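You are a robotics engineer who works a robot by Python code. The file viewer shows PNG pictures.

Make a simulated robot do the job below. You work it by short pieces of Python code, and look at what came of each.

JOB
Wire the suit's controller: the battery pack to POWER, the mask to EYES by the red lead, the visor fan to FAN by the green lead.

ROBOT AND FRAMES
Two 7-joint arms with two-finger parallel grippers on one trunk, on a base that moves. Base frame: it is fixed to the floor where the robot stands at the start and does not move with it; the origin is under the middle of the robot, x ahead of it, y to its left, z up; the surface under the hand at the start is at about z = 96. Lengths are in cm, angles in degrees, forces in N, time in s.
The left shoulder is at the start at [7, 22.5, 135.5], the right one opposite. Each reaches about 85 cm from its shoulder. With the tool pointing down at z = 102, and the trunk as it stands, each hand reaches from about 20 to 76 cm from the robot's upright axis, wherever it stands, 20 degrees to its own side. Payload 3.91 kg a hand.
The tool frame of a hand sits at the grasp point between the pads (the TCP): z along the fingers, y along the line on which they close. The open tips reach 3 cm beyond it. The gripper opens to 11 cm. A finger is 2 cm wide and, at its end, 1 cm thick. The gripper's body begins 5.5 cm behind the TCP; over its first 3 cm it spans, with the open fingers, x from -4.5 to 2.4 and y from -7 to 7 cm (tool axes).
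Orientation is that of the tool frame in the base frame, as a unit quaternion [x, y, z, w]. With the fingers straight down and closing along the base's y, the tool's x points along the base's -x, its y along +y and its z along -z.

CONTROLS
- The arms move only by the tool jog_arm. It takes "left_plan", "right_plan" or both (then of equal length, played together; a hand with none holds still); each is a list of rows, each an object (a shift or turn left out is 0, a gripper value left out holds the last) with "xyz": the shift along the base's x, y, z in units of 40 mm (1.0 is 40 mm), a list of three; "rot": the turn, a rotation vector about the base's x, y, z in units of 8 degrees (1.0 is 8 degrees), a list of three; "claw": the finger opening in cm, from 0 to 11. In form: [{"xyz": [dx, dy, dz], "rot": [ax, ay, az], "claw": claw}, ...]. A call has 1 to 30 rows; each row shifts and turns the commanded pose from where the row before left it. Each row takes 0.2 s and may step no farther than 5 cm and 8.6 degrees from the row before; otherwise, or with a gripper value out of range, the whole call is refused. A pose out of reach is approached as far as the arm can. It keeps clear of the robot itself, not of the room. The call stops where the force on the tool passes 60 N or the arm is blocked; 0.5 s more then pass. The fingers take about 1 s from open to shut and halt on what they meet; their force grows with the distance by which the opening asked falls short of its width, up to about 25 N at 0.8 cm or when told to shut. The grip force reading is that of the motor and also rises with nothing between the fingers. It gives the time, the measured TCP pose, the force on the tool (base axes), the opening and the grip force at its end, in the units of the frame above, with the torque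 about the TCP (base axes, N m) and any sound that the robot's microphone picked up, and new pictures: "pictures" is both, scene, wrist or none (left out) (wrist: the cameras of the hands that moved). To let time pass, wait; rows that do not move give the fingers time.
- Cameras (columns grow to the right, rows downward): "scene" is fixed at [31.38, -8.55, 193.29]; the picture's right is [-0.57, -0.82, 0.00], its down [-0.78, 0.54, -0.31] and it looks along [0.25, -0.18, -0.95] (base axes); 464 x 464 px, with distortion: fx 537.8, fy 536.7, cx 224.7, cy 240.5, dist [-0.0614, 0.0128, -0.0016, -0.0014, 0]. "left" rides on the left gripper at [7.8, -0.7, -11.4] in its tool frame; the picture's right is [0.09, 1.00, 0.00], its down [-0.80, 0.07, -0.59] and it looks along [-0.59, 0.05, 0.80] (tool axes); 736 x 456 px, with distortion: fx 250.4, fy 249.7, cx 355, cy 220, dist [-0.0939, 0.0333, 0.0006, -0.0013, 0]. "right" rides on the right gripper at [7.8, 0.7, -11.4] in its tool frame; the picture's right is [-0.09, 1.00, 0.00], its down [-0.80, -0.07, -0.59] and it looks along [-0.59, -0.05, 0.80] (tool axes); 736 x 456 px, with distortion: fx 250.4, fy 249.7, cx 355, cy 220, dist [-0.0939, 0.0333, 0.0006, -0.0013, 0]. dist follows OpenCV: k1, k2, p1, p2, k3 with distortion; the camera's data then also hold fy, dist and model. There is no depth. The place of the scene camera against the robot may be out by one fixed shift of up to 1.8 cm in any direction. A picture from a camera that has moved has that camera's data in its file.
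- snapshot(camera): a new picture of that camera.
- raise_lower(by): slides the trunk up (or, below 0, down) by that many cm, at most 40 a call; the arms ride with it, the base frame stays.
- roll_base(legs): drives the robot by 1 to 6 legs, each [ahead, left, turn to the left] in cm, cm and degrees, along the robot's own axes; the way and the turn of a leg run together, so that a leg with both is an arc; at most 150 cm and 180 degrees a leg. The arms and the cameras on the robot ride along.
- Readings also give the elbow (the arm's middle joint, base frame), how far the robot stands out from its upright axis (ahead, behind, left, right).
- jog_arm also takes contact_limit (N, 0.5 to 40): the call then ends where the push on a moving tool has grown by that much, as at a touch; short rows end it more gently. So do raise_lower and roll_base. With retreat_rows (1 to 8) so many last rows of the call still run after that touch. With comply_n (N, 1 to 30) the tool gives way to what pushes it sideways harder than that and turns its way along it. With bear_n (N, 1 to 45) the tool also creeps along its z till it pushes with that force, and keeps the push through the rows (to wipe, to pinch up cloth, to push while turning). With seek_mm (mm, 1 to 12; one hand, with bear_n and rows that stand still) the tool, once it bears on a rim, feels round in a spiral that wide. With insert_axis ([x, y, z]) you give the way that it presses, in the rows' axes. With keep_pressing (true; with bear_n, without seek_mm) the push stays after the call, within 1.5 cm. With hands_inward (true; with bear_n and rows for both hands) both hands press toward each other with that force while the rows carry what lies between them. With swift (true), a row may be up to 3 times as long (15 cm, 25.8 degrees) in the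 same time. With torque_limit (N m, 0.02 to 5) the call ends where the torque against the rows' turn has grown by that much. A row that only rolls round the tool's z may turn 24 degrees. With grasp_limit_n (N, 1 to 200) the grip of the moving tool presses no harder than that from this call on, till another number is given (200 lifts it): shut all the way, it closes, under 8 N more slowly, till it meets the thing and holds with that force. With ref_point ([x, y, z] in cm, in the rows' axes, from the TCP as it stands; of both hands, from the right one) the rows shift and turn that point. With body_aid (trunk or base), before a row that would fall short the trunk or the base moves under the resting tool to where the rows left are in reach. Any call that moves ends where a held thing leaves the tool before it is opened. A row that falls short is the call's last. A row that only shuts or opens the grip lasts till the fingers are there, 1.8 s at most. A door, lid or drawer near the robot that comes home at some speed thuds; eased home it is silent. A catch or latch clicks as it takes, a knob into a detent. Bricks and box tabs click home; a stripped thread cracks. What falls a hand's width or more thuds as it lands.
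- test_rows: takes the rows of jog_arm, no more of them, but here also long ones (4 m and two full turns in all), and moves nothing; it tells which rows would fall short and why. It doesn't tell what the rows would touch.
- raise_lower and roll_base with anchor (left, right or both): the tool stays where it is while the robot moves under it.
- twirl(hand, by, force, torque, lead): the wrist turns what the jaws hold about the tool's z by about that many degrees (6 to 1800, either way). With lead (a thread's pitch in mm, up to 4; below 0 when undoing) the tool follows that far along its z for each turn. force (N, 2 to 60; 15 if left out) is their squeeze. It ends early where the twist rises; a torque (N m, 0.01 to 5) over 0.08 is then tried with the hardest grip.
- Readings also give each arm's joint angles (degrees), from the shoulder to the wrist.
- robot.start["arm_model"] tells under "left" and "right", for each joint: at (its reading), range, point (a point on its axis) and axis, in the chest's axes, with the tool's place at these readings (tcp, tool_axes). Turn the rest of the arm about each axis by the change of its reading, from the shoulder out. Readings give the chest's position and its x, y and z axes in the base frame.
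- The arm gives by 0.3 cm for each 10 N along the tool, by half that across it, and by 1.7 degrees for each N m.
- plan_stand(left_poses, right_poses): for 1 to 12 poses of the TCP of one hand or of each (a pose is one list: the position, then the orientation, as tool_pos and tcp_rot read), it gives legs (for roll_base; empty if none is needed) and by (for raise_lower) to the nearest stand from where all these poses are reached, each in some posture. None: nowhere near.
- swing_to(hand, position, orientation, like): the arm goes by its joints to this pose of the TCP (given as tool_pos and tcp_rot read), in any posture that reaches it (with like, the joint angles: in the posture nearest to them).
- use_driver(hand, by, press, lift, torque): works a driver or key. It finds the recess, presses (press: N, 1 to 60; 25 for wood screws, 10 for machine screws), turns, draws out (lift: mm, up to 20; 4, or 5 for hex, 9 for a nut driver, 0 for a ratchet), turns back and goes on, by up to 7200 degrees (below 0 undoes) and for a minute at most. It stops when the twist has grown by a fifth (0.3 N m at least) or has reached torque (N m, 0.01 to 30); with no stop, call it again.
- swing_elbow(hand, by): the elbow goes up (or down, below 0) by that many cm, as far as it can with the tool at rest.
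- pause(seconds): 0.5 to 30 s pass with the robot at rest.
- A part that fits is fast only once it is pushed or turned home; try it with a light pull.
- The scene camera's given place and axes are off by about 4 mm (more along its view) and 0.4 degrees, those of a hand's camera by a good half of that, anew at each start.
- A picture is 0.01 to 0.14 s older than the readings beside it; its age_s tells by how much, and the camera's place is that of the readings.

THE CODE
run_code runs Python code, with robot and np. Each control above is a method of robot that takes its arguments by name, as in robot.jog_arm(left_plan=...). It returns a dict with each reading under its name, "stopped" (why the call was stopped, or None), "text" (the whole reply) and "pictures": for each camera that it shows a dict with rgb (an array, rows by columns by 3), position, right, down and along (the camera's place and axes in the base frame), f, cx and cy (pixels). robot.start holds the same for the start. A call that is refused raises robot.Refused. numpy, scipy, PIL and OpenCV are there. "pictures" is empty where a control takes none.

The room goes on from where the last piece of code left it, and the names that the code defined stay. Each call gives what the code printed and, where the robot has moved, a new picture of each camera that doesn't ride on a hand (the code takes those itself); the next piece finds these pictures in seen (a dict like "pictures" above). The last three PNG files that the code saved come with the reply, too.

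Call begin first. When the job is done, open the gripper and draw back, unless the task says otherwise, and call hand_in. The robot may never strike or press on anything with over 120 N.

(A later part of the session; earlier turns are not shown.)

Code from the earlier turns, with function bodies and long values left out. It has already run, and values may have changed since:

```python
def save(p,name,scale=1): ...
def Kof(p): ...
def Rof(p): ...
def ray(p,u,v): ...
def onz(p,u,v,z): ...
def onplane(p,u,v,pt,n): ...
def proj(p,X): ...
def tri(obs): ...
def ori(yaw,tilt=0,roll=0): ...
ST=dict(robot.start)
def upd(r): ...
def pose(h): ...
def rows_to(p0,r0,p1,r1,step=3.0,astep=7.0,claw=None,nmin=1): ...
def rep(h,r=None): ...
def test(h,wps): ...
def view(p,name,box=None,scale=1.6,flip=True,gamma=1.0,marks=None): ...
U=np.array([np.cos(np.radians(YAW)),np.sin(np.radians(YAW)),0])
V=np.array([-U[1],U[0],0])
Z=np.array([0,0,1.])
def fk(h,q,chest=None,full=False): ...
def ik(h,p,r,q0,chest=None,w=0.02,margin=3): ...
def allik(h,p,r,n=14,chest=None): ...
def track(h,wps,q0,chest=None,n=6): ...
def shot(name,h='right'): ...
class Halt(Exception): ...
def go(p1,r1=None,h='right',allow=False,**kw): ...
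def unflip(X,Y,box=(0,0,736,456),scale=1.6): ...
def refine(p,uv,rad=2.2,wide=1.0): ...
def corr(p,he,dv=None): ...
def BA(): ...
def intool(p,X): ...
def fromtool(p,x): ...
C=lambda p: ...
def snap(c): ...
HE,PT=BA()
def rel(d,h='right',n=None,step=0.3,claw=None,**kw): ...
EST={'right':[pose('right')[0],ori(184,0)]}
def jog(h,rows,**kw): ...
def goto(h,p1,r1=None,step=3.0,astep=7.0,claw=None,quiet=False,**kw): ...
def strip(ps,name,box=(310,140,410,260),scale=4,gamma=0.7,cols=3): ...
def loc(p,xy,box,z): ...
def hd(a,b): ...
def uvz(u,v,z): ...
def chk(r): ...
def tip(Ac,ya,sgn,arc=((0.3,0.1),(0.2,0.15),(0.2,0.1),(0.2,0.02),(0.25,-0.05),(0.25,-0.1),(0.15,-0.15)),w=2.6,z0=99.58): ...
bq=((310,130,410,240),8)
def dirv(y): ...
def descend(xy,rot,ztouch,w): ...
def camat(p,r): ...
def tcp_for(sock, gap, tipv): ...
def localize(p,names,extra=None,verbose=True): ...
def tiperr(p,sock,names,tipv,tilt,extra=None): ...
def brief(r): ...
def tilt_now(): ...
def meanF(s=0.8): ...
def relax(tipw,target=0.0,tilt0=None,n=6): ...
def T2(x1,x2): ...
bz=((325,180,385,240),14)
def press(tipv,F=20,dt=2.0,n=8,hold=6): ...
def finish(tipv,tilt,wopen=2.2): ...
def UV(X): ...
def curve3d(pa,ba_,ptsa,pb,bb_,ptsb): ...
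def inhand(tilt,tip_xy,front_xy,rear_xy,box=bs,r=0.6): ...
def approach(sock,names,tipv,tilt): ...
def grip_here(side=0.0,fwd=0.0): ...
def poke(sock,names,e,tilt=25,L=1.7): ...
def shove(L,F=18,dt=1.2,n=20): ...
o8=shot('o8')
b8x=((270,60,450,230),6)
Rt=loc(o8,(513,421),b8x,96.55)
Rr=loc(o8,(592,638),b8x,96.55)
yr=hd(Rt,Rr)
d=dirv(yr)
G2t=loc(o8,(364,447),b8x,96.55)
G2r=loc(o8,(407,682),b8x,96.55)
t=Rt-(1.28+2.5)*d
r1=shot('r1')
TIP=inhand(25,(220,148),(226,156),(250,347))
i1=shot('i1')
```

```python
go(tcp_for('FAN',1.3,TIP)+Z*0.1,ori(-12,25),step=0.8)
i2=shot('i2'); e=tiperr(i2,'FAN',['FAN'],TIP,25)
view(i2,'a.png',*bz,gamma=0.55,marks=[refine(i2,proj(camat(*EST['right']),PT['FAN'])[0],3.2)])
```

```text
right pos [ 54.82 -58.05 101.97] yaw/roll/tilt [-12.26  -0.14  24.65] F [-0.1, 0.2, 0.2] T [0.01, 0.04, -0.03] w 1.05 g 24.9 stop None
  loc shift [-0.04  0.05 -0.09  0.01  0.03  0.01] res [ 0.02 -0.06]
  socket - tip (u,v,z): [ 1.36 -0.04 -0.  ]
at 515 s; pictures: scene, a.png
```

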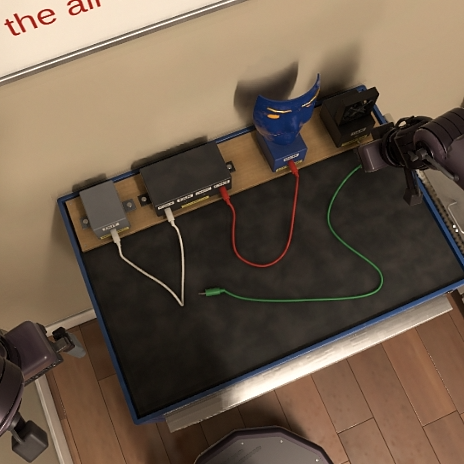

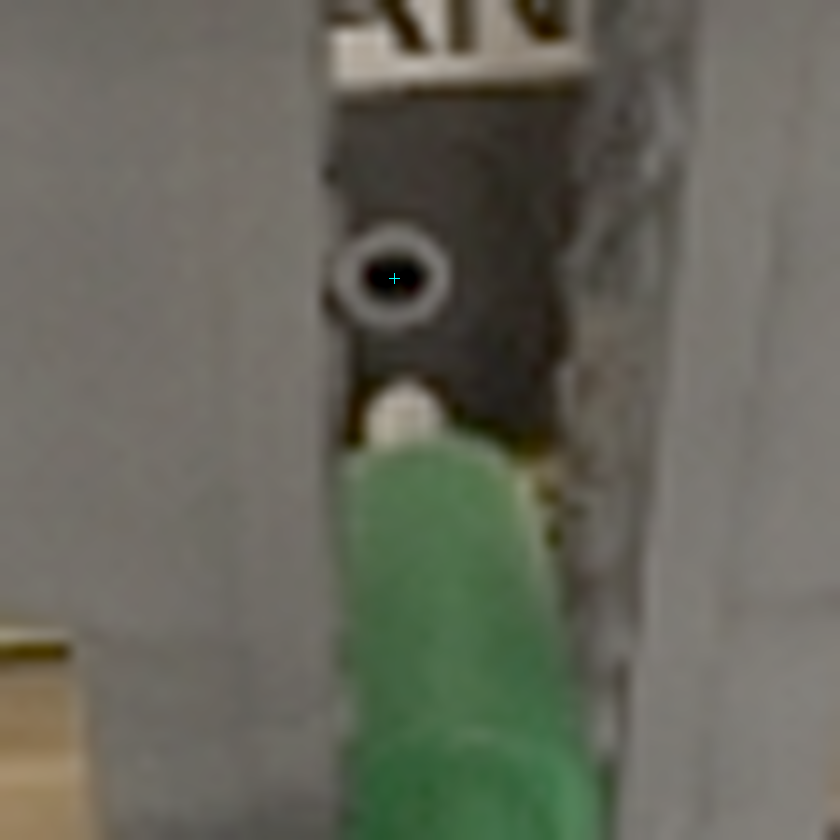

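```python
OFF=np.array([0.1,-0.02,-0.13]); d=e-OFF
jog('right',rel(U*(d[0]-0.55)+V*d[1]+Z*d[2],n=4),contact_limit=3)
i3=shot('i3'); view(i3,'a.png',*bz,gamma=0.55); rep('right')
```

```text
right pos [ 55.47 -58.39 102.02] yaw/roll/tilt [-12.26  -0.14  24.65] F [-0.2, 0.1, 0.7] T [0.0, 0.0, -0.01] w 1.05 g 25.4 stop None
at 516 s; pictures: scene, a.png
```

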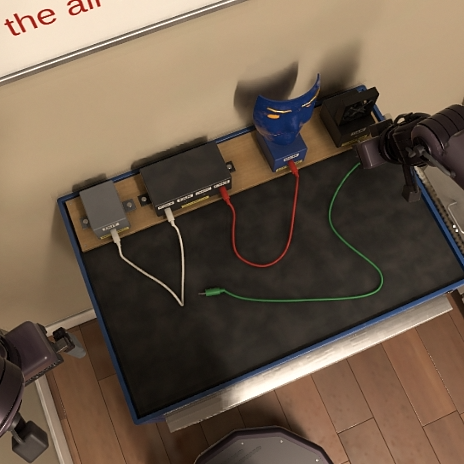

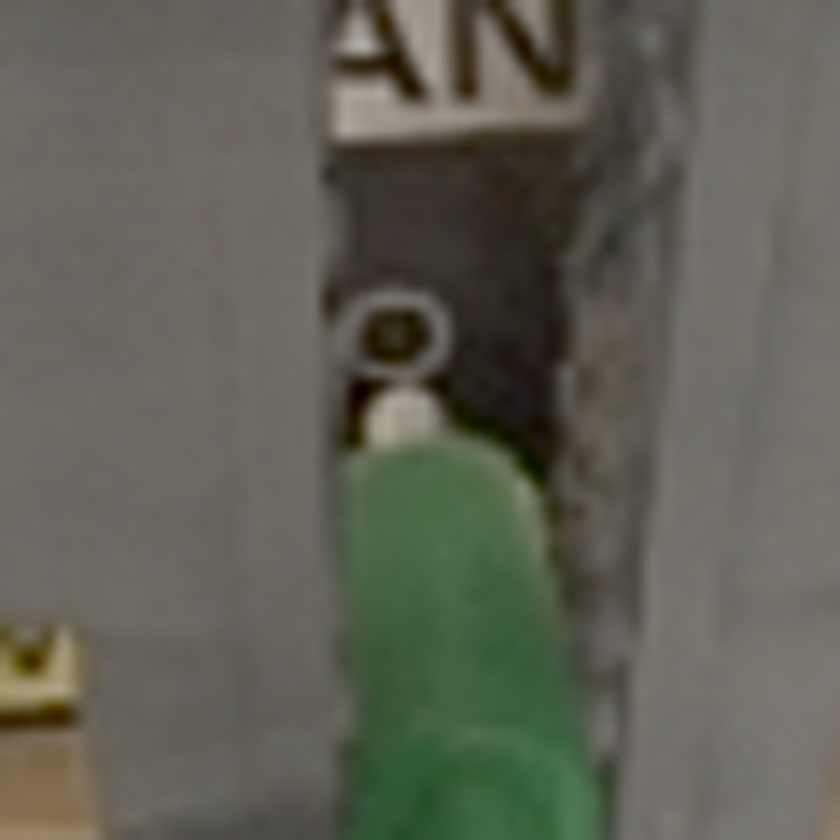

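```python
e=tiperr(i3,'FAN',[],TIP,25,extra=[(PT['FAN'],unflip(393,337,*bz))])
d=e-OFF
jog('right',rel(U*0.15+V*d[1]+Z*d[2],n=3)); ia=shot('i')
r=jog('right',rel(U*1.7,n=26),contact_limit=6); rep('right'); print('  F',meanF(),UV(pose('right')[0])[0]+TIP[0]-PT['FAN']@U)
i4=shot('i4'); strip([ia,i4],'a.png',box=(330,180,380,240),scale=11,gamma=0.55)
```

```text
loc shift [-0.08  0.08 -0.18  0.02  0.05  0.01] res [ 0.03 -0.11]
  socket - tip (u,v,z): [ 0.71  0.01 -0.03]
right pos [ 56.04 -58.27 102.08] yaw/roll/tilt [-12.17  -0.26  24.88] F [-1.5, 0.0, 1.5] T [-0.03, 0.01, -0.07] w 1.05 g 25.2 stop stopped in row 9 (right hand): the force on the tool changed by as much as was asked; the commanded pose now lies on the row's line, as far along as the tool got
  F [-1.54 -1.5   1.25] -0.07396211149193732
at 520 s; pictures: scene, a.png
```

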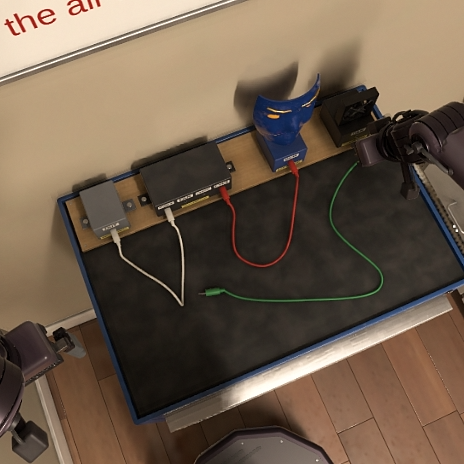

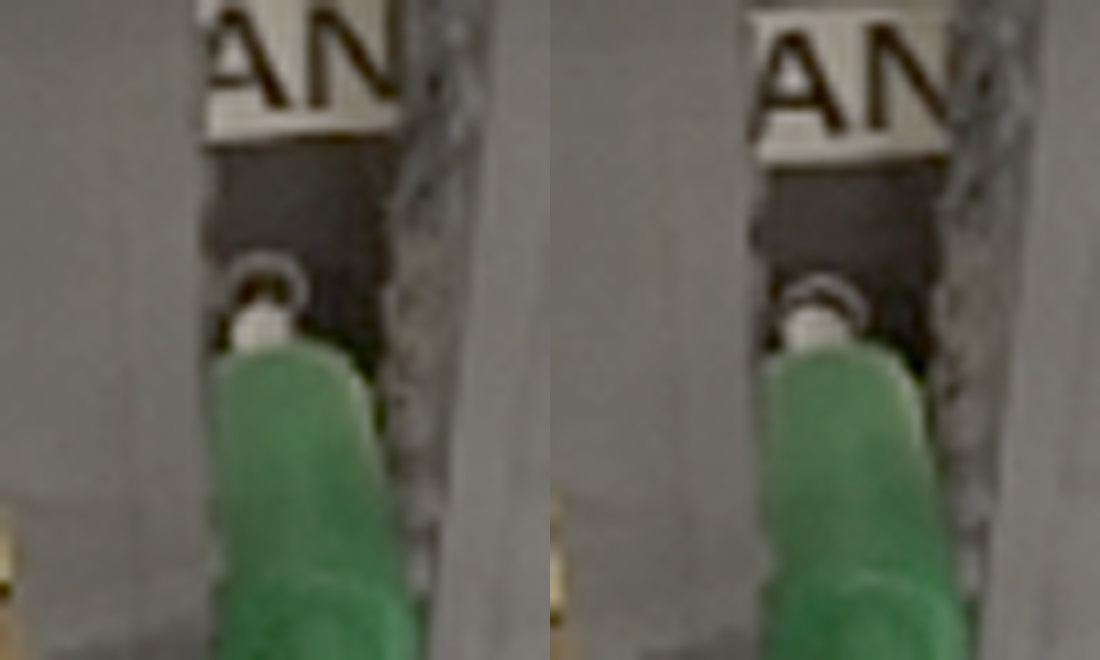

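```python
jog('right',rel(-U*0.35+Z*0.13-V*0.05,n=3)); ia=shot('i')
r=jog('right',rel(U*1.6,n=26),contact_limit=6); rep('right'); print('  F',meanF(),UV(pose('right')[0])[0]+TIP[0]-PT['FAN']@U)
i4=shot('i4'); strip([ia,i4],'a.png',box=(330,180,380,240),scale=11,gamma=0.55)
```

```text
right pos [ 56.61 -58.33 102.21] yaw/roll/tilt [-12.28  -0.23  24.88] F [-1.2, -1.4, 0.9] T [-0.01, 0.02, -0.03] w 1.05 g 25.0 stop stopped in row 22 (right hand): the force on the tool changed by as much as was asked; the commanded pose now lies on the row's line, as far along as the tool got
  F [-0.67 -2.01  0.41] 0.5058381983827474
at 526 s; pictures: scene, a.png
```

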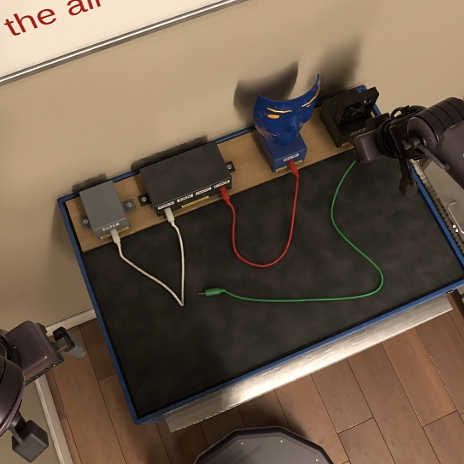

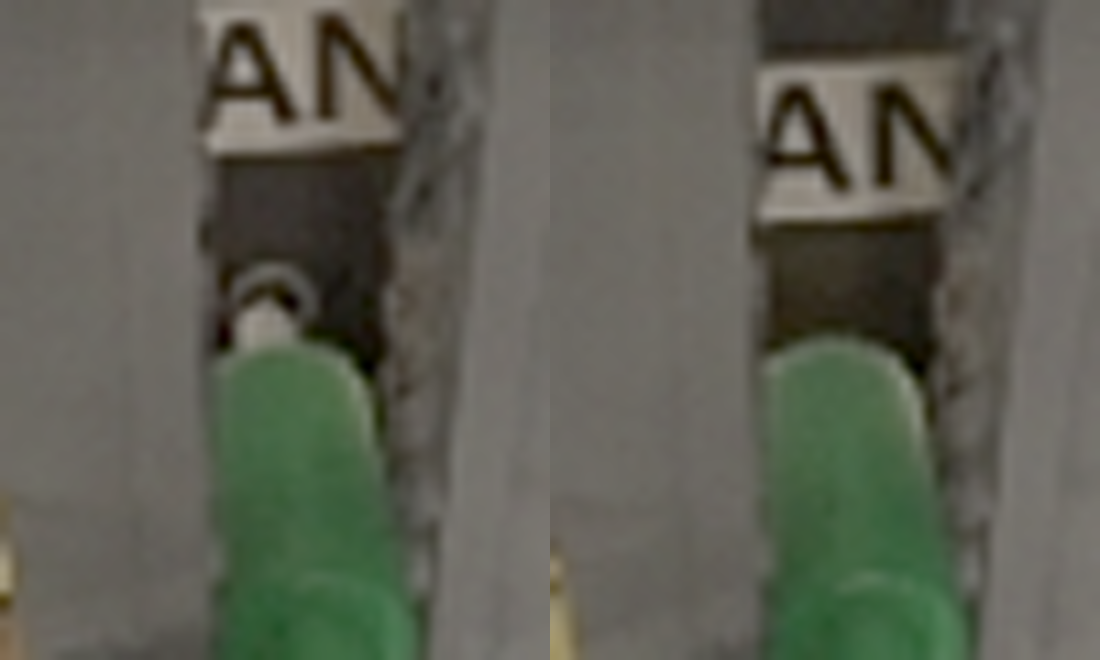

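```python
r=shove(1.4)
i5=shot('i5'); print(UV(pose('right')[0])[0]+TIP[0]-PT['FAN']@U)
r=press(TIP,20,0.3,n=2,hold=6); i6=shot('i6')
strip([i4,i5,i6],'a.png',box=(320,160,390,250),scale=5.5,gamma=0.55)
```

```text
NOTE ['heard: snap']
  big pose error [-0.87  0.03 -0.16]
right pos [ 57.11 -58.59 102.05] yaw/roll/tilt [-12.06  -0.24  25.25] F [-14.6, 1.6, 3.8] T [0.02, 0.29, -0.03] w 1.05 g 25.1 stop None
  moved [ 0.54 -0.16 -0.17] [-15.62  -1.58   4.33]
1.041266679263103
right pos [ 57.13 -58.59 102.06] yaw/roll/tilt [-12.16  -0.24  25.  ] F [-20.1, 3.6, 5.4] T [0.05, 0.3, 0.0] w 1.05 g 24.7 stop None
  moved [0.02 0.   0.01] [73.3, 67.2, -91.7, 58.2, -47.1, 1.3, 94.7] [-0.1, -0.22, 138.81]
at 533 s; pictures: scene, a.png
```

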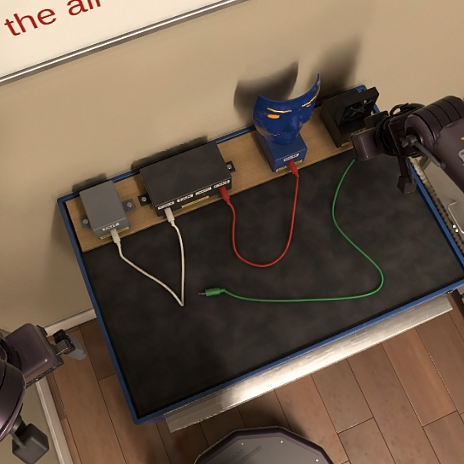

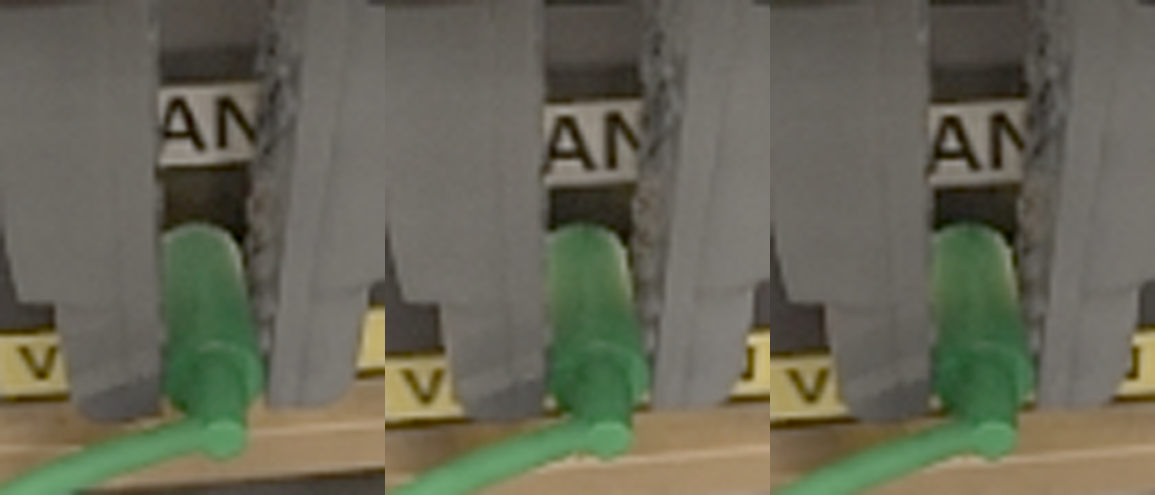

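```python
finish(TIP,25)
go(uvz(60,-43,108),ori(-5,25),claw=4)
m2=shot('m2'); view(m2,'b.png',(260,130,420,260),5.5,gamma=0.6)
go(uvz(54,-25,112),ori(30,20))
go(uvz(51.5,-13,108),ori(64,15),claw=4); print(ST['right_joint angles'])
o9=shot('o9'); view(o9,'a.png',*b8x,gamma=0.7)
```

```text
F(u,v,z) [-20.1   -0.37   5.06] ori [-12.16  -0.24  25.  ] pos [ 57.13 -58.59 102.06]
  F(u,v,z) [-10.93  -2.37   1.48] ori [-12.24  -0.53  25.5 ] pos [ 57.11 -58.56 102.03]
  F(u,v,z) [-6.54 -2.92 -0.71] ori [-12.11  -0.45  25.38] pos [ 57.12 -58.57 102.04]
  F(u,v,z) [-4.35 -2.08  0.23] ori [-12.17  -0.19  25.47] pos [ 57.11 -58.58 102.03]
  F(u,v,z) [-3.76 -0.79 -1.6 ] ori [-12.14  -0.14  24.87] pos [ 57.13 -58.59 102.07]
  F(u,v,z) [-2.12 -1.53 -0.4 ] ori [-12.13  -0.11  25.21] pos [ 57.12 -58.58 102.06]
  F(u,v,z) [-2.22  0.39 -1.31] ori [-12.11   0.    25.19] pos [ 57.12 -58.59 102.06]
  pull [ 1.63 -0.42 -1.39] -0.011860592915520241
   [ 0.85  0.19 -1.14] -0.009781476007343061
right pos [ 57.11 -58.59 102.05] yaw/roll/tilt [-12.12  -0.03  24.86] F [-0.2, 0.1, -0.1] T [-0.01, 0.01, 0.01] w 2.2 g 0.0 stop None
right pos [ 49.78 -54.49 108.32] yaw/roll/tilt [-5.24  0.24 25.44] F [-0.3, -0.4, -0.5] T [-0.02, 0.0, 0.0] w 3.97 g 0.1 stop None
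right pos [ 47.71 -35.8  112.03] yaw/roll/tilt [30.11 -0.1  19.89] F [-0.3, 1.0, -0.2] T [0.01, 0.02, 0.0] w 3.97 g 0.1 stop None
right pos [ 47.68 -23.41 107.95] yaw/roll/tilt [64.12  0.11 14.99] F [0.2, 0.3, 0.3] T [0.0, 0.01, 0.01] w 3.97 g 0.1 stop None
[78.5, 62.0, -85.9, 106.4, -71.5, -1.6, 68.8]
at 554 s; pictures: scene, b.png, a.png
```

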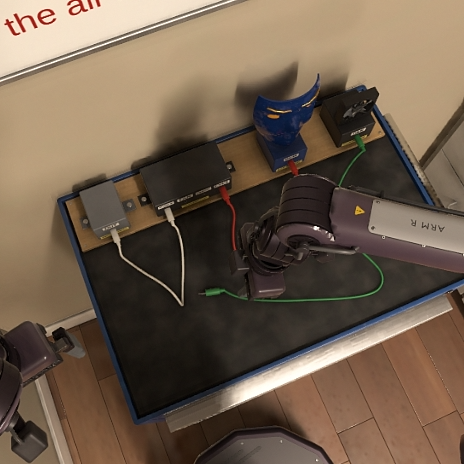

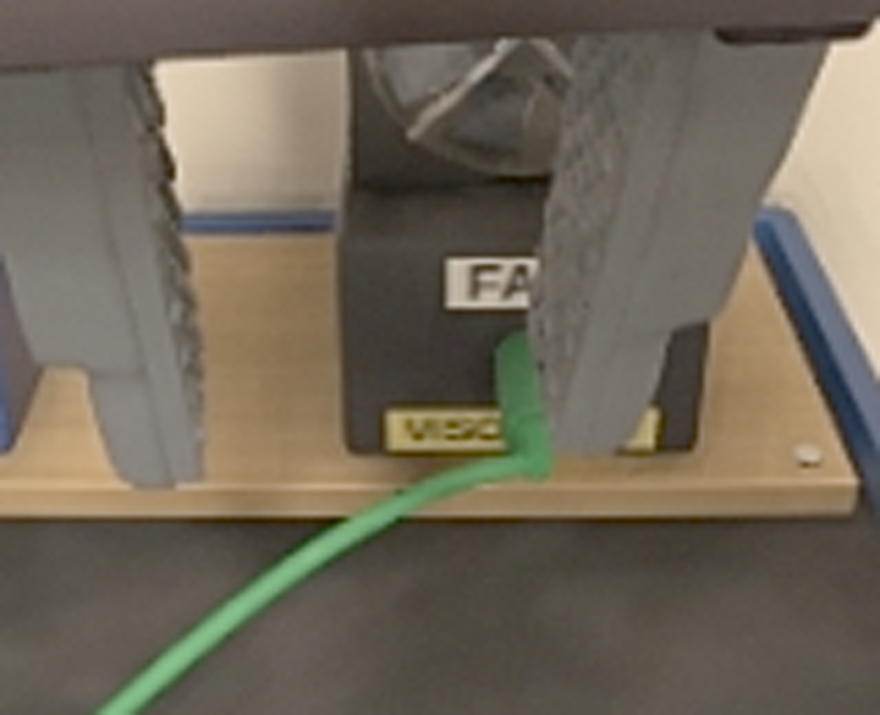

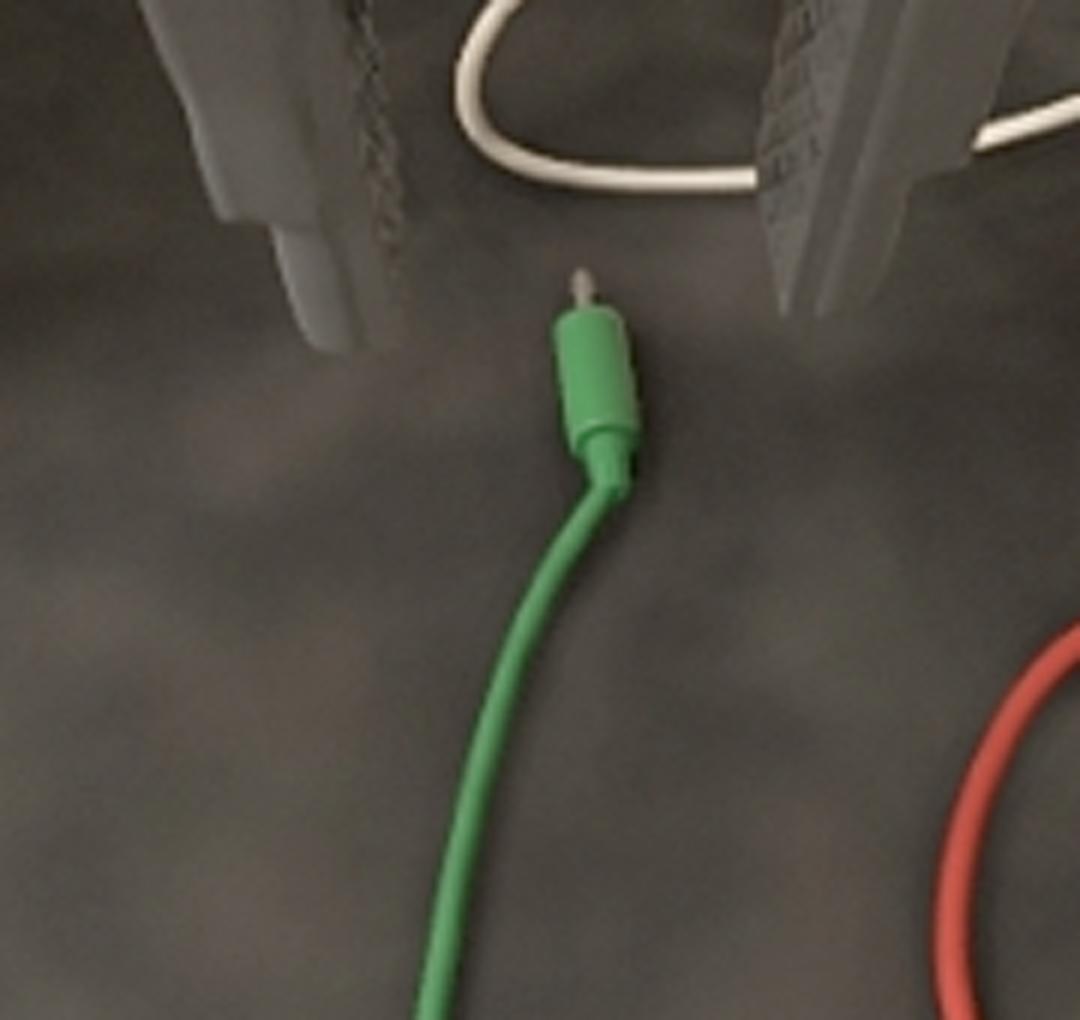

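```python
Rt=loc(o9,(582,279),b8x,96.55);Rr=loc(o9,(612,486),b8x,96.55); yr=hd(Rt,Rr); d=dirv(yr)
print(UV(Rt),UV(Rr),yr,np.linalg.norm(Rt-Rr))
t=Rt-(1.28+2.5)*d
go([t[0],t[1],105],ori(yr,25),claw=2.1)
go([t[0],t[1],100.5],step=0.6,contact_limit=3)
r1=shot('r1'); view(r1,'a.png',*bq,gamma=0.7,marks=proj(C(r1),[Rt,Rr]))
```

```text
[53.84 -5.08 96.55] [52.79 -9.57 96.55] 64.8981708951576 4.604260725318406
right pos [ 49.99 -19.35 105.18] yaw/roll/tilt [64.79 -0.07 25.13] F [0.3, 0.2, -0.1] T [0.0, -0.03, -0.01] w 2.08 g 0.0 stop None
right pos [ 49.95 -19.52 100.41] yaw/roll/tilt [64.81  0.02 25.19] F [-0.4, 0.0, 0.5] T [0.0, 0.0, -0.01] w 2.08 g 0.1 stop None
at 558 s; pictures: scene, a.png
```

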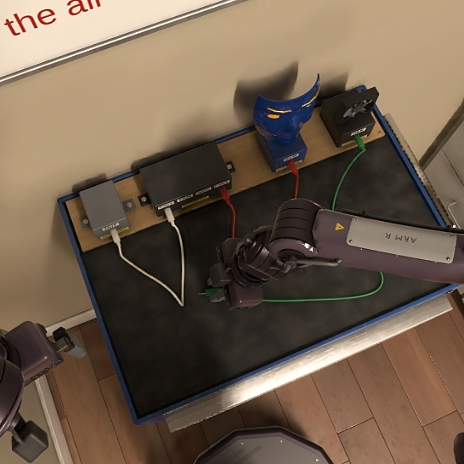

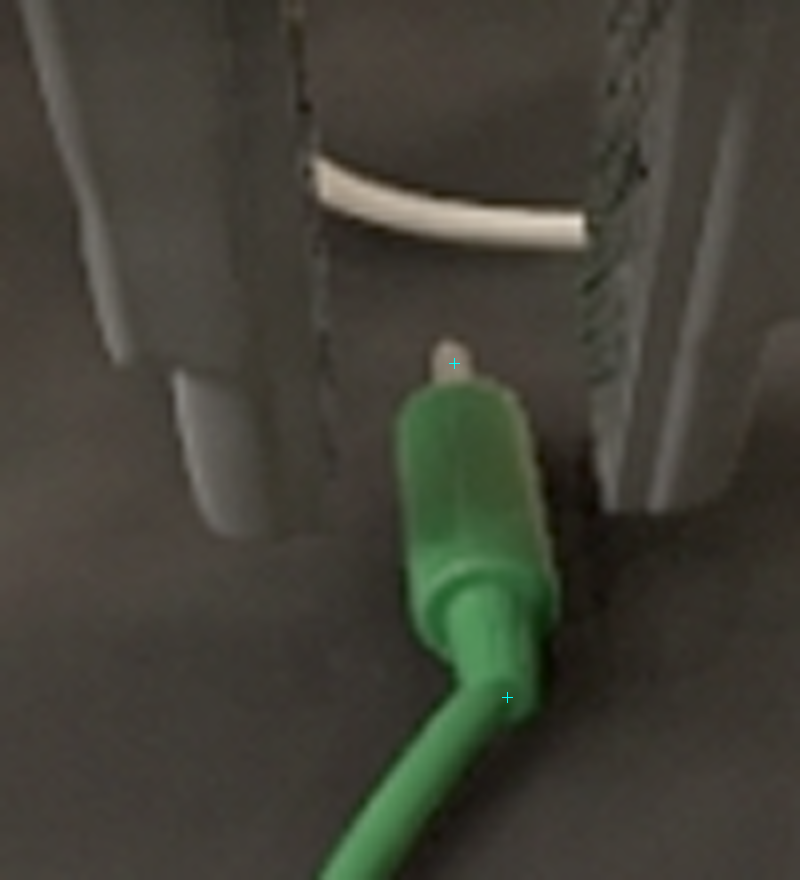

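```python
ps=grip_here(-0.1,-0.05)
```

```text
right pos [ 50.03 -19.72  99.01] yaw/roll/tilt [64.83  0.08 25.09] F [0.3, -0.2, 0.2] T [-0.02, 0.0, -0.01] w 2.08 g 0.1 stop stopped in row 12 (right hand): the force on the tool changed by as much as was asked; the commanded pose now lies on the row's line, as far along as the tool got
right pos [ 49.98 -19.65  99.24] yaw/roll/tilt [64.81  0.02 25.19] F [0.9, -0.8, -0.4] T [0.01, 0.05, -0.03] w 1.04 g 24.8 stop None
right pos [ 50.   -19.64 100.59] yaw/roll/tilt [64.83  0.08 25.09] F [-0.2, 0.5, -0.6] T [0.01, 0.0, 0.02] w 1.04 g 24.5 stop None
at 564 s; pictures: scene, a.png
```

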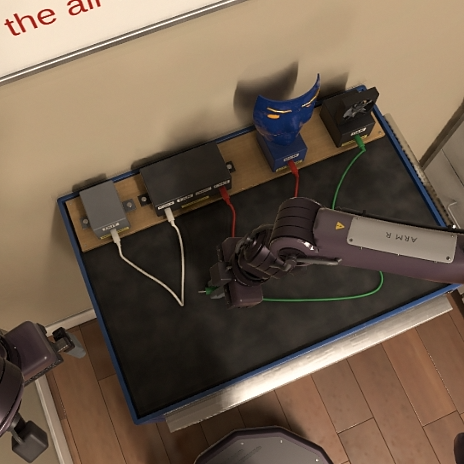

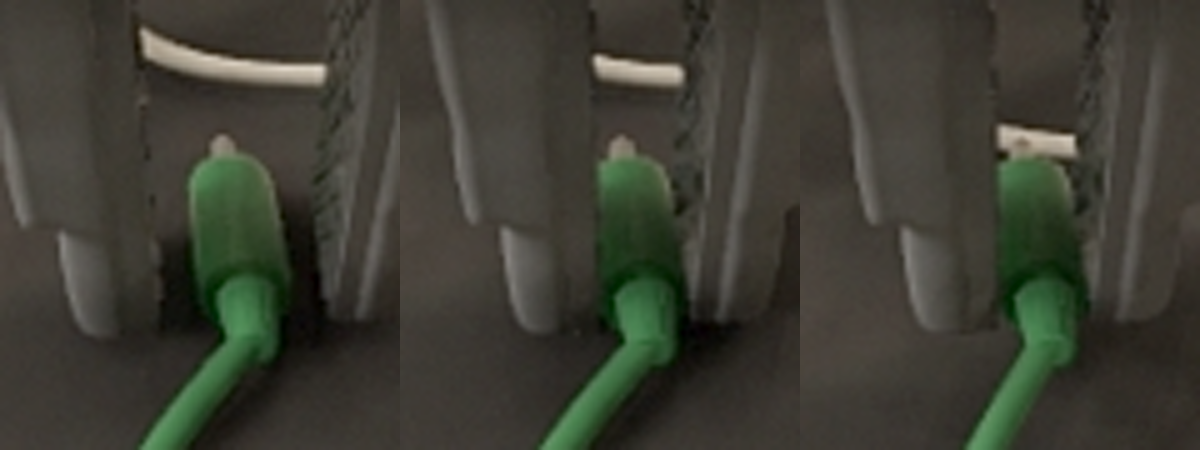

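```python
TIP=inhand(25,(221,147),(226,155),(251,347)); print(TIP)
go(uvz(53,-10,107),ori(50,25),step=1.0,astep=4)
go(uvz(58,-9.5,107),ori(0,25),step=1.0,astep=4)
go(uvz(62,-9.2,104),ori(-12,25),step=1.0,astep=4); print(ST['right_joint angles'])
go(tcp_for('FANc',1.3,TIP)+Z*0.15,ori(-12,25),step=0.8)
NM=['FANc','CHEST']
i2=shot('i2'); e=tiperr(i2,'FANc',NM,TIP,25)
view(i2,'a.png',(270,150,440,250),6.5,gamma=0.6)
```

```text
tip ball centre [ 3.78 -0.    0.6 ] front top [2.56 0.   1.2 ] rear [-0.84  0.01  0.6 ] len 4.79047923906367 pin 1.3925297357917188 finger front 2.1741625722587483
[ 3.95 -0.   -2.54]
right pos [ 49.74 -20.89 107.19] yaw/roll/tilt [50.13 -0.01 25.4 ] F [0.1, -0.2, -0.3] T [0.02, 0.0, -0.01] w 1.03 g 25.2 stop None
right pos [ 54.71 -21.21 107.24] yaw/roll/tilt [-0.17  0.27 25.07] F [-0.9, 0.0, 0.0] T [0.04, 0.0, -0.01] w 1.05 g 25.2 stop None
right pos [ 58.63 -21.78 103.98] yaw/roll/tilt [-12.06   0.21  25.06] F [-0.4, 0.0, 0.6] T [0.02, 0.01, 0.02] w 1.05 g 24.7 stop None
[73.0, 43.9, -84.5, 90.4, -67.5, -32.8, 141.0]
right pos [ 62.15 -22.49 102.16] yaw/roll/tilt [-11.95   0.19  25.06] F [0.4, 0.7, 0.4] T [-0.01, 0.0, 0.0] w 1.05 g 25.2 stop None
  loc shift [ 0.43  0.01 -0.16 -0.33  0.05  0.34] res [-1.34 -1.33  1.43  1.38]
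  socket - tip (u,v,z): [ 0.9  -0.11 -0.  ]
at 572 s; pictures: scene, a.png
```

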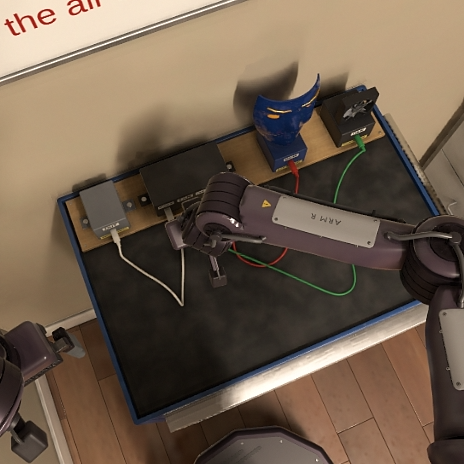

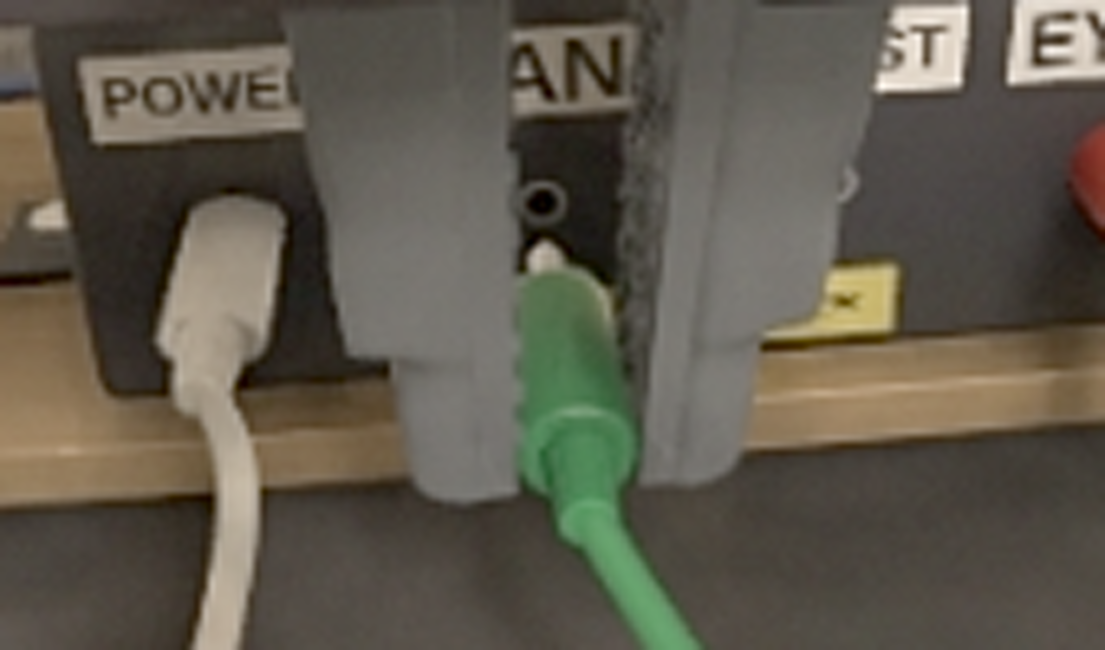

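```python
e=tiperr(i2,'FANc',['FANc'],TIP,25)
OFF=np.array([0.1,0.0,-0.17]); d=e-OFF
jog('right',rel(U*(d[0]-0.55)+V*d[1]+Z*d[2],n=4),contact_limit=3)
i3=shot('i3'); view(i3,'a.png',*bz,gamma=0.55); rep('right')
```

```text
loc shift [-0.01  0.04 -0.04  0.01  0.01  0.01] res [ 0.02 -0.03]
  socket - tip (u,v,z): [ 1.34 -0.04 -0.12]
right pos [ 62.91 -22.74 102.15] yaw/roll/tilt [-11.95   0.19  25.06] F [0.1, -0.1, 0.3] T [0.01, 0.02, 0.0] w 1.05 g 25.2 stop None
at 574 s; pictures: scene, a.png
```

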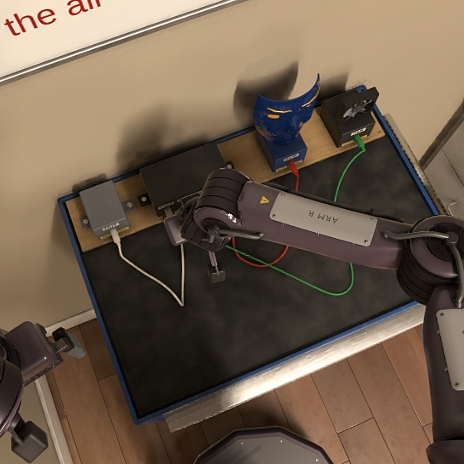

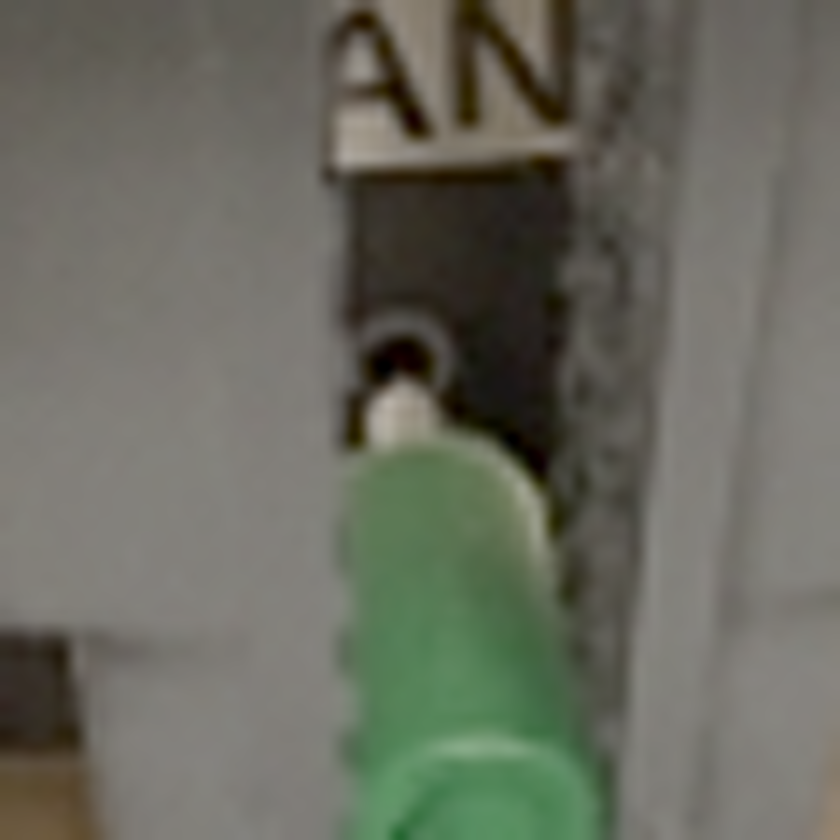

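```python
r=jog('right',rel(U*1.8+Z*0.04,n=28),contact_limit=6); rep('right'); print('  F',meanF(),UV(pose('right')[0])[0]+TIP[0]-PT['FANc']@U)
i4=shot('i4'); strip([i3,i4],'a.png',box=(330,180,380,240),scale=11,gamma=0.55)
```

```text
right pos [ 64.22 -22.98 102.13] yaw/roll/tilt [-12.17  -0.27  24.77] F [-2.2, -0.1, -1.8] T [-0.02, 0.07, -0.04] w 1.05 g 25.1 stop stopped in row 27 (right hand): the force on the tool changed by as much as was asked; the commanded pose now lies on the row's line, as far along as the tool got
  F [-2.78 -1.2  -1.24] 0.7585310048386731
at 580 s; pictures: scene, a.png
```

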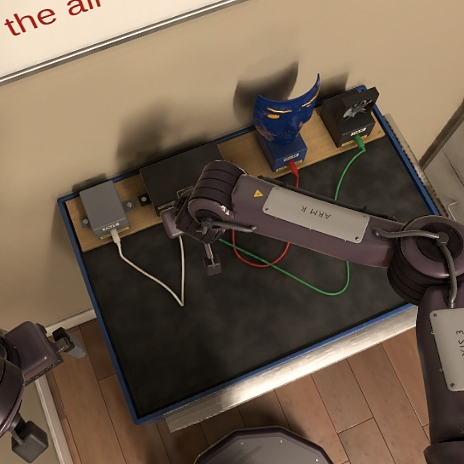

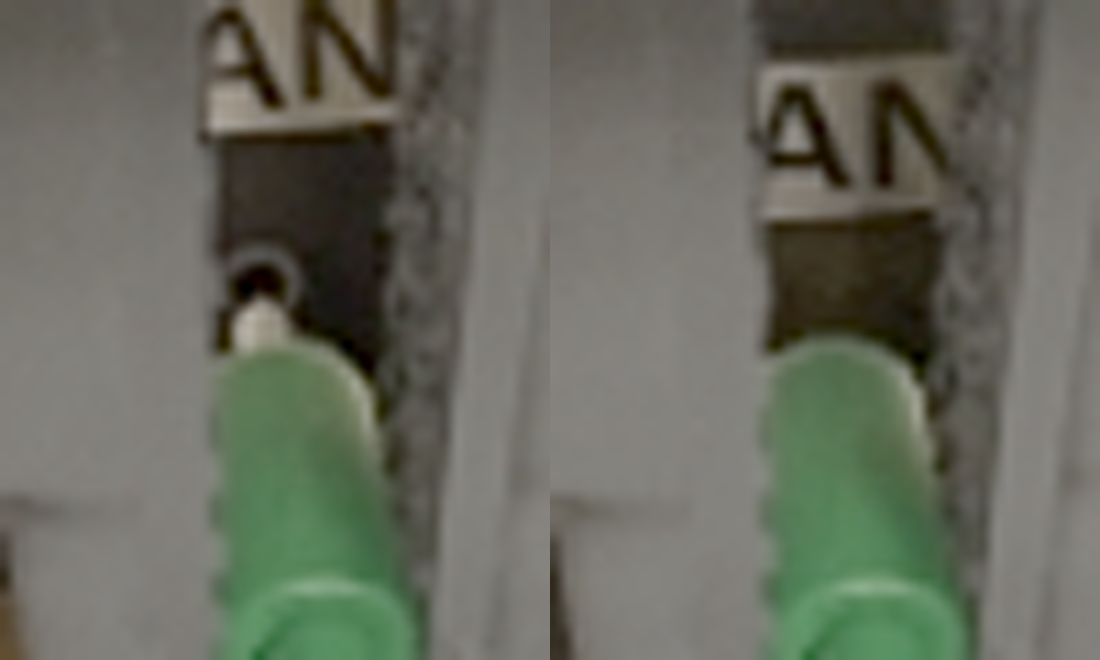

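```python
r=press(TIP,20,1.5); print(UV(pose('right')[0])[0]+TIP[0]-PT['FANc']@U)
i5=shot('i5'); strip([i4,i5],'a.png',box=(320,160,390,250),scale=7,gamma=0.55)
```

```text
NOTE ['heard: snap']
right pos [ 64.73 -23.17 102.  ] yaw/roll/tilt [-11.72  -0.34  25.01] F [-20.9, 2.7, 1.3] T [0.08, 0.52, -0.15] w 1.03 g 25.3 stop None
  moved [ 0.53 -0.09 -0.14] [72.8, 35.8, -84.9, 70.7, -60.9, -28.6, 128.2] [0.01, -0.07, 138.56]
1.2891871433691335
at 583 s; pictures: scene, a.png
```

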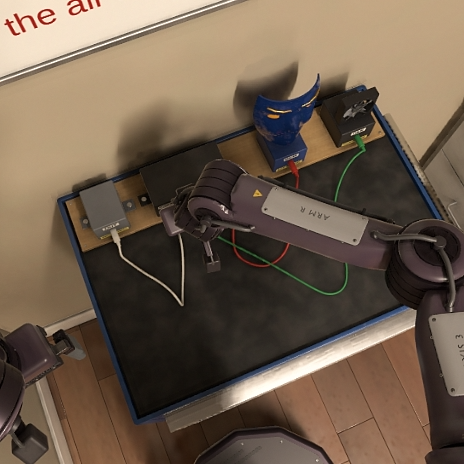

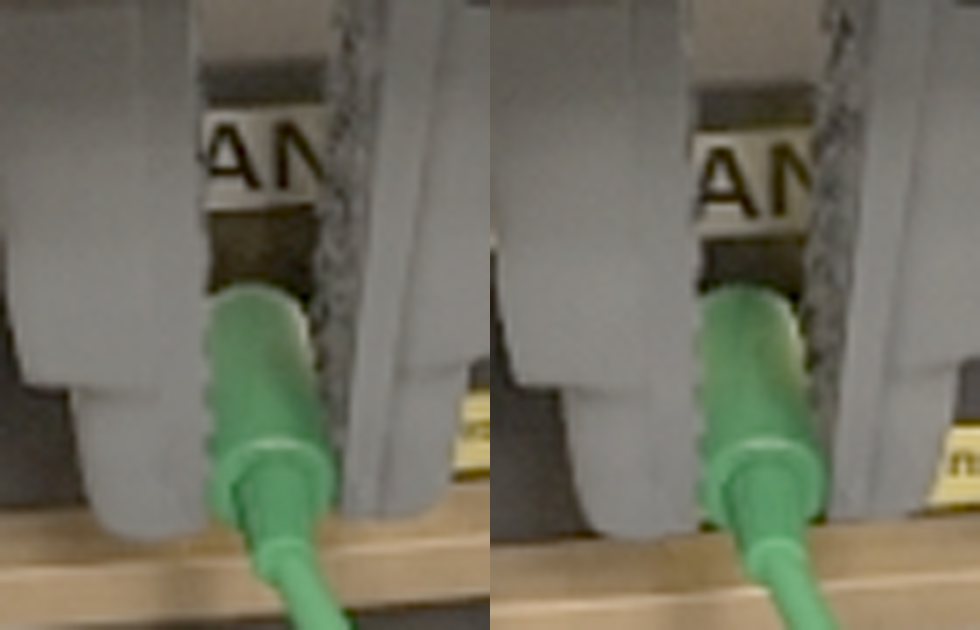

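```python
finish(TIP,25,wopen=1.9)
go(uvz(62,-10,108),ori(-12,25)); jog('right',[{'claw':11}])
go(uvz(62,-12,107),ori(15,25))
k1=shot('k1'); view(k1,'a.png',(200,130,540,270),3.4,gamma=0.65)
go(uvz(61,-33,108),ori(-12,25))
k2=shot('k2'); view(k2,'b.png',(130,130,580,280),2.6,gamma=0.65)
go(uvz(52,-30,116),ori(-12,20))
go([42,-42,122],ori(-5,15)); upd(robot.pause(seconds=3))
s=snap('scene'); view(s,'c.png',(50,60,420,340),3.1,flip=False,gamma=0.85)
print(ST['text'])
```

```text
F(u,v,z) [-20.21  -2.26   1.05] ori [-11.72  -0.34  25.01] pos [ 64.73 -23.17 102.  ]
  F(u,v,z) [-12.31  -0.68  -0.84] ori [-11.7   -0.18  25.46] pos [ 64.71 -23.18 101.98]
  F(u,v,z) [-8.68 -0.54 -1.12] ori [-11.67  -0.06  25.56] pos [ 64.7  -23.18 101.97]
  F(u,v,z) [-3.97 -0.24 -2.19] ori [-11.58  -0.19  25.69] pos [ 64.71 -23.18 101.97]
  F(u,v,z) [-2.45  0.15 -2.17] ori [-12.17  -0.27  24.77] pos [ 64.74 -23.17 102.02]
  F(u,v,z) [-0.03 -0.7  -0.72] ori [-12.26  -0.07  25.34] pos [ 64.72 -23.17 101.98]
  pull [ 0.95 -0.92  0.07] -0.009781476007343061
   [-2.4  -1.56  0.66] -0.0020791169081779185
right pos [ 64.84 -23.07 102.13] yaw/roll/tilt [-11.66  -0.09  25.32] F [-0.3, 0.1, 0.7] T [0.03, 0.0, -0.01] w 1.95 g 0.0 stop None
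right pos [ 58.37 -22.88 108.1 ] yaw/roll/tilt [-12.11  -0.01  25.08] F [-1.1, -0.7, -0.5] T [0.02, -0.03, -0.02] w 1.95 g 0.0 stop None
right pos [ 58.05 -24.86 107.02] yaw/roll/tilt [14.92 -0.15 25.14] F [-0.7, -0.7, 0.9] T [0.0, 0.0, -0.02] w 11.0 g 0.1 stop None
right pos [ 52.65 -45.19 107.89] yaw/roll/tilt [-12.2    0.1   24.85] F [-0.4, 0.5, -0.1] T [0.0, 0.01, 0.01] w 11.0 g 0.1 stop None
right pos [ 44.76 -39.99 115.94] yaw/roll/tilt [-12.12   0.07  20.26] F [0.0, 0.1, 0.1] T [-0.02, 0.0, 0.0] w 11.0 g 0.1 stop None
  NOTE ['right hand out of reach, approached as far as the arm can: row 2 (row 2: joint 5 at its end (1 is at the shoulder); short by 1.9 cm and 2.0 degrees)']
right pos [ 43.62 -40.69 118.5 ] yaw/roll/tilt [-9.34 -0.26 18.04] F [-0.1, 0.4, -1.4] T [0.05, 0.03, -0.01] w 11.0 g 0.1 stop None
time: 611.4
left_tool_pos: [47.74, 8.37, 131.45]
left_tcp_rot: [0.0, 1.0, 0.0, -0.001]
left_force: [0.4, 0.6, 0.1]
left_mean force: [0.11, 0.06, 0.05]
left_wrist_torque: [0.01, -0.01, 0.02]
left_grip_width: 10.99
left_finger_force: 0.1
left_joint angles: [132.4, 21.0, -111.9, 94.2, -82.9, 38.5, 157.8]
left_elbow: [28.54, 30.98, 158.09]
right_tool_pos: [43.66, -40.7, 118.53]
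right_tcp_rot: [0.08, 0.984, -0.015, 0.156]
right_force: [-1.0, 0.0, 0.2]
right_mean force: [0.03, 0.01, -0.03]
right_wrist_torque: [-0.02, -0.02, 0.01]
right_grip_width: 11.0
right_finger_force: 0.0
right_joint angles: [101.5, 87.6, -92.2, 117.7, -84.1, -7.1, 128.9]
right_elbow: [10.29, -52.44, 139.77]
trunk travel left (down, up): [-88.7, 5.3]
robot x, y, heading: [0.04, -0.08, -0.0]
stands out: [52.7, 26.5, 38.5, 59.2]
chest position: [0.44, -0.19, 139.06]
chest axes: [[1.0, 0.0, -0.0036], [0.0, 1.0, 0.0016], [0.0036, -0.0016, 1.0]]
stops so far: 1
at 611 s; pictures: scene, a.png, b.png, c.png
```

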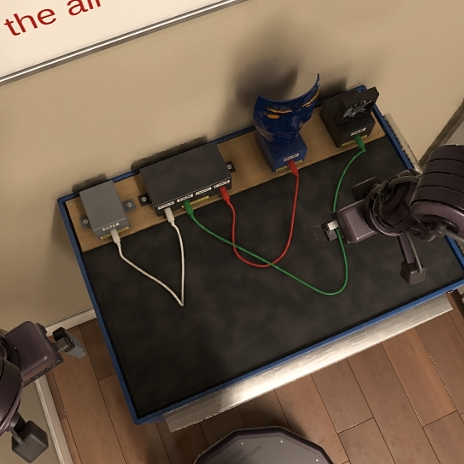

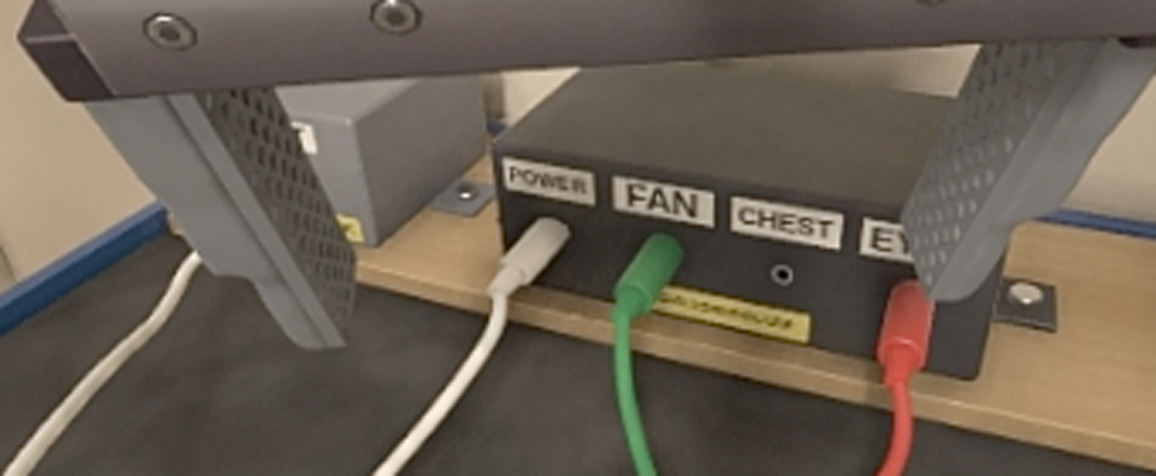

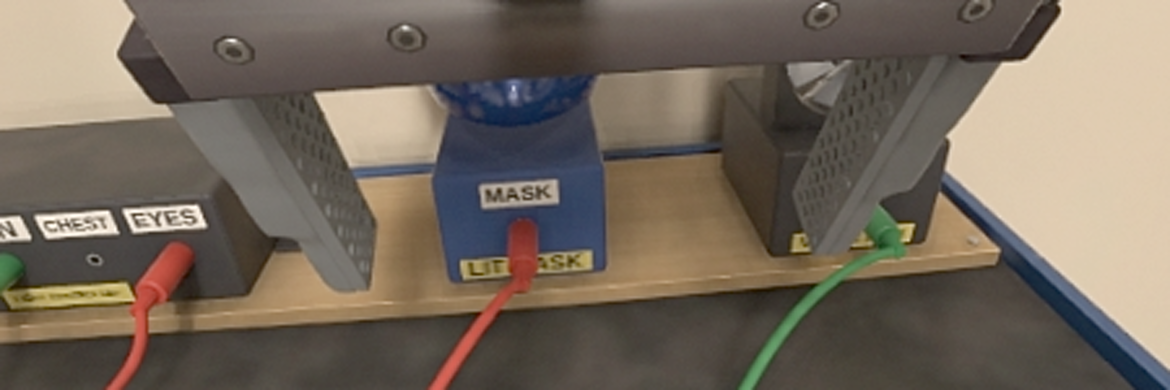

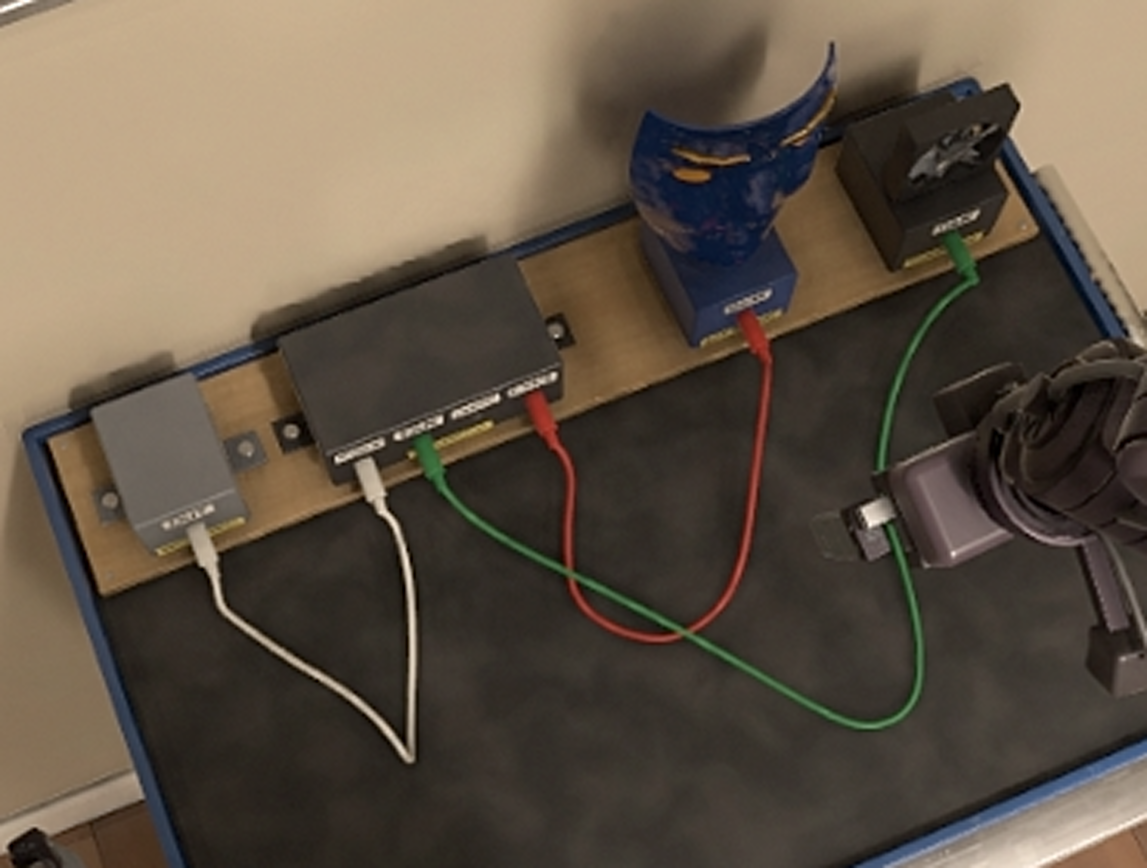

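Request:
hand_in()

```text
Handed in.
```

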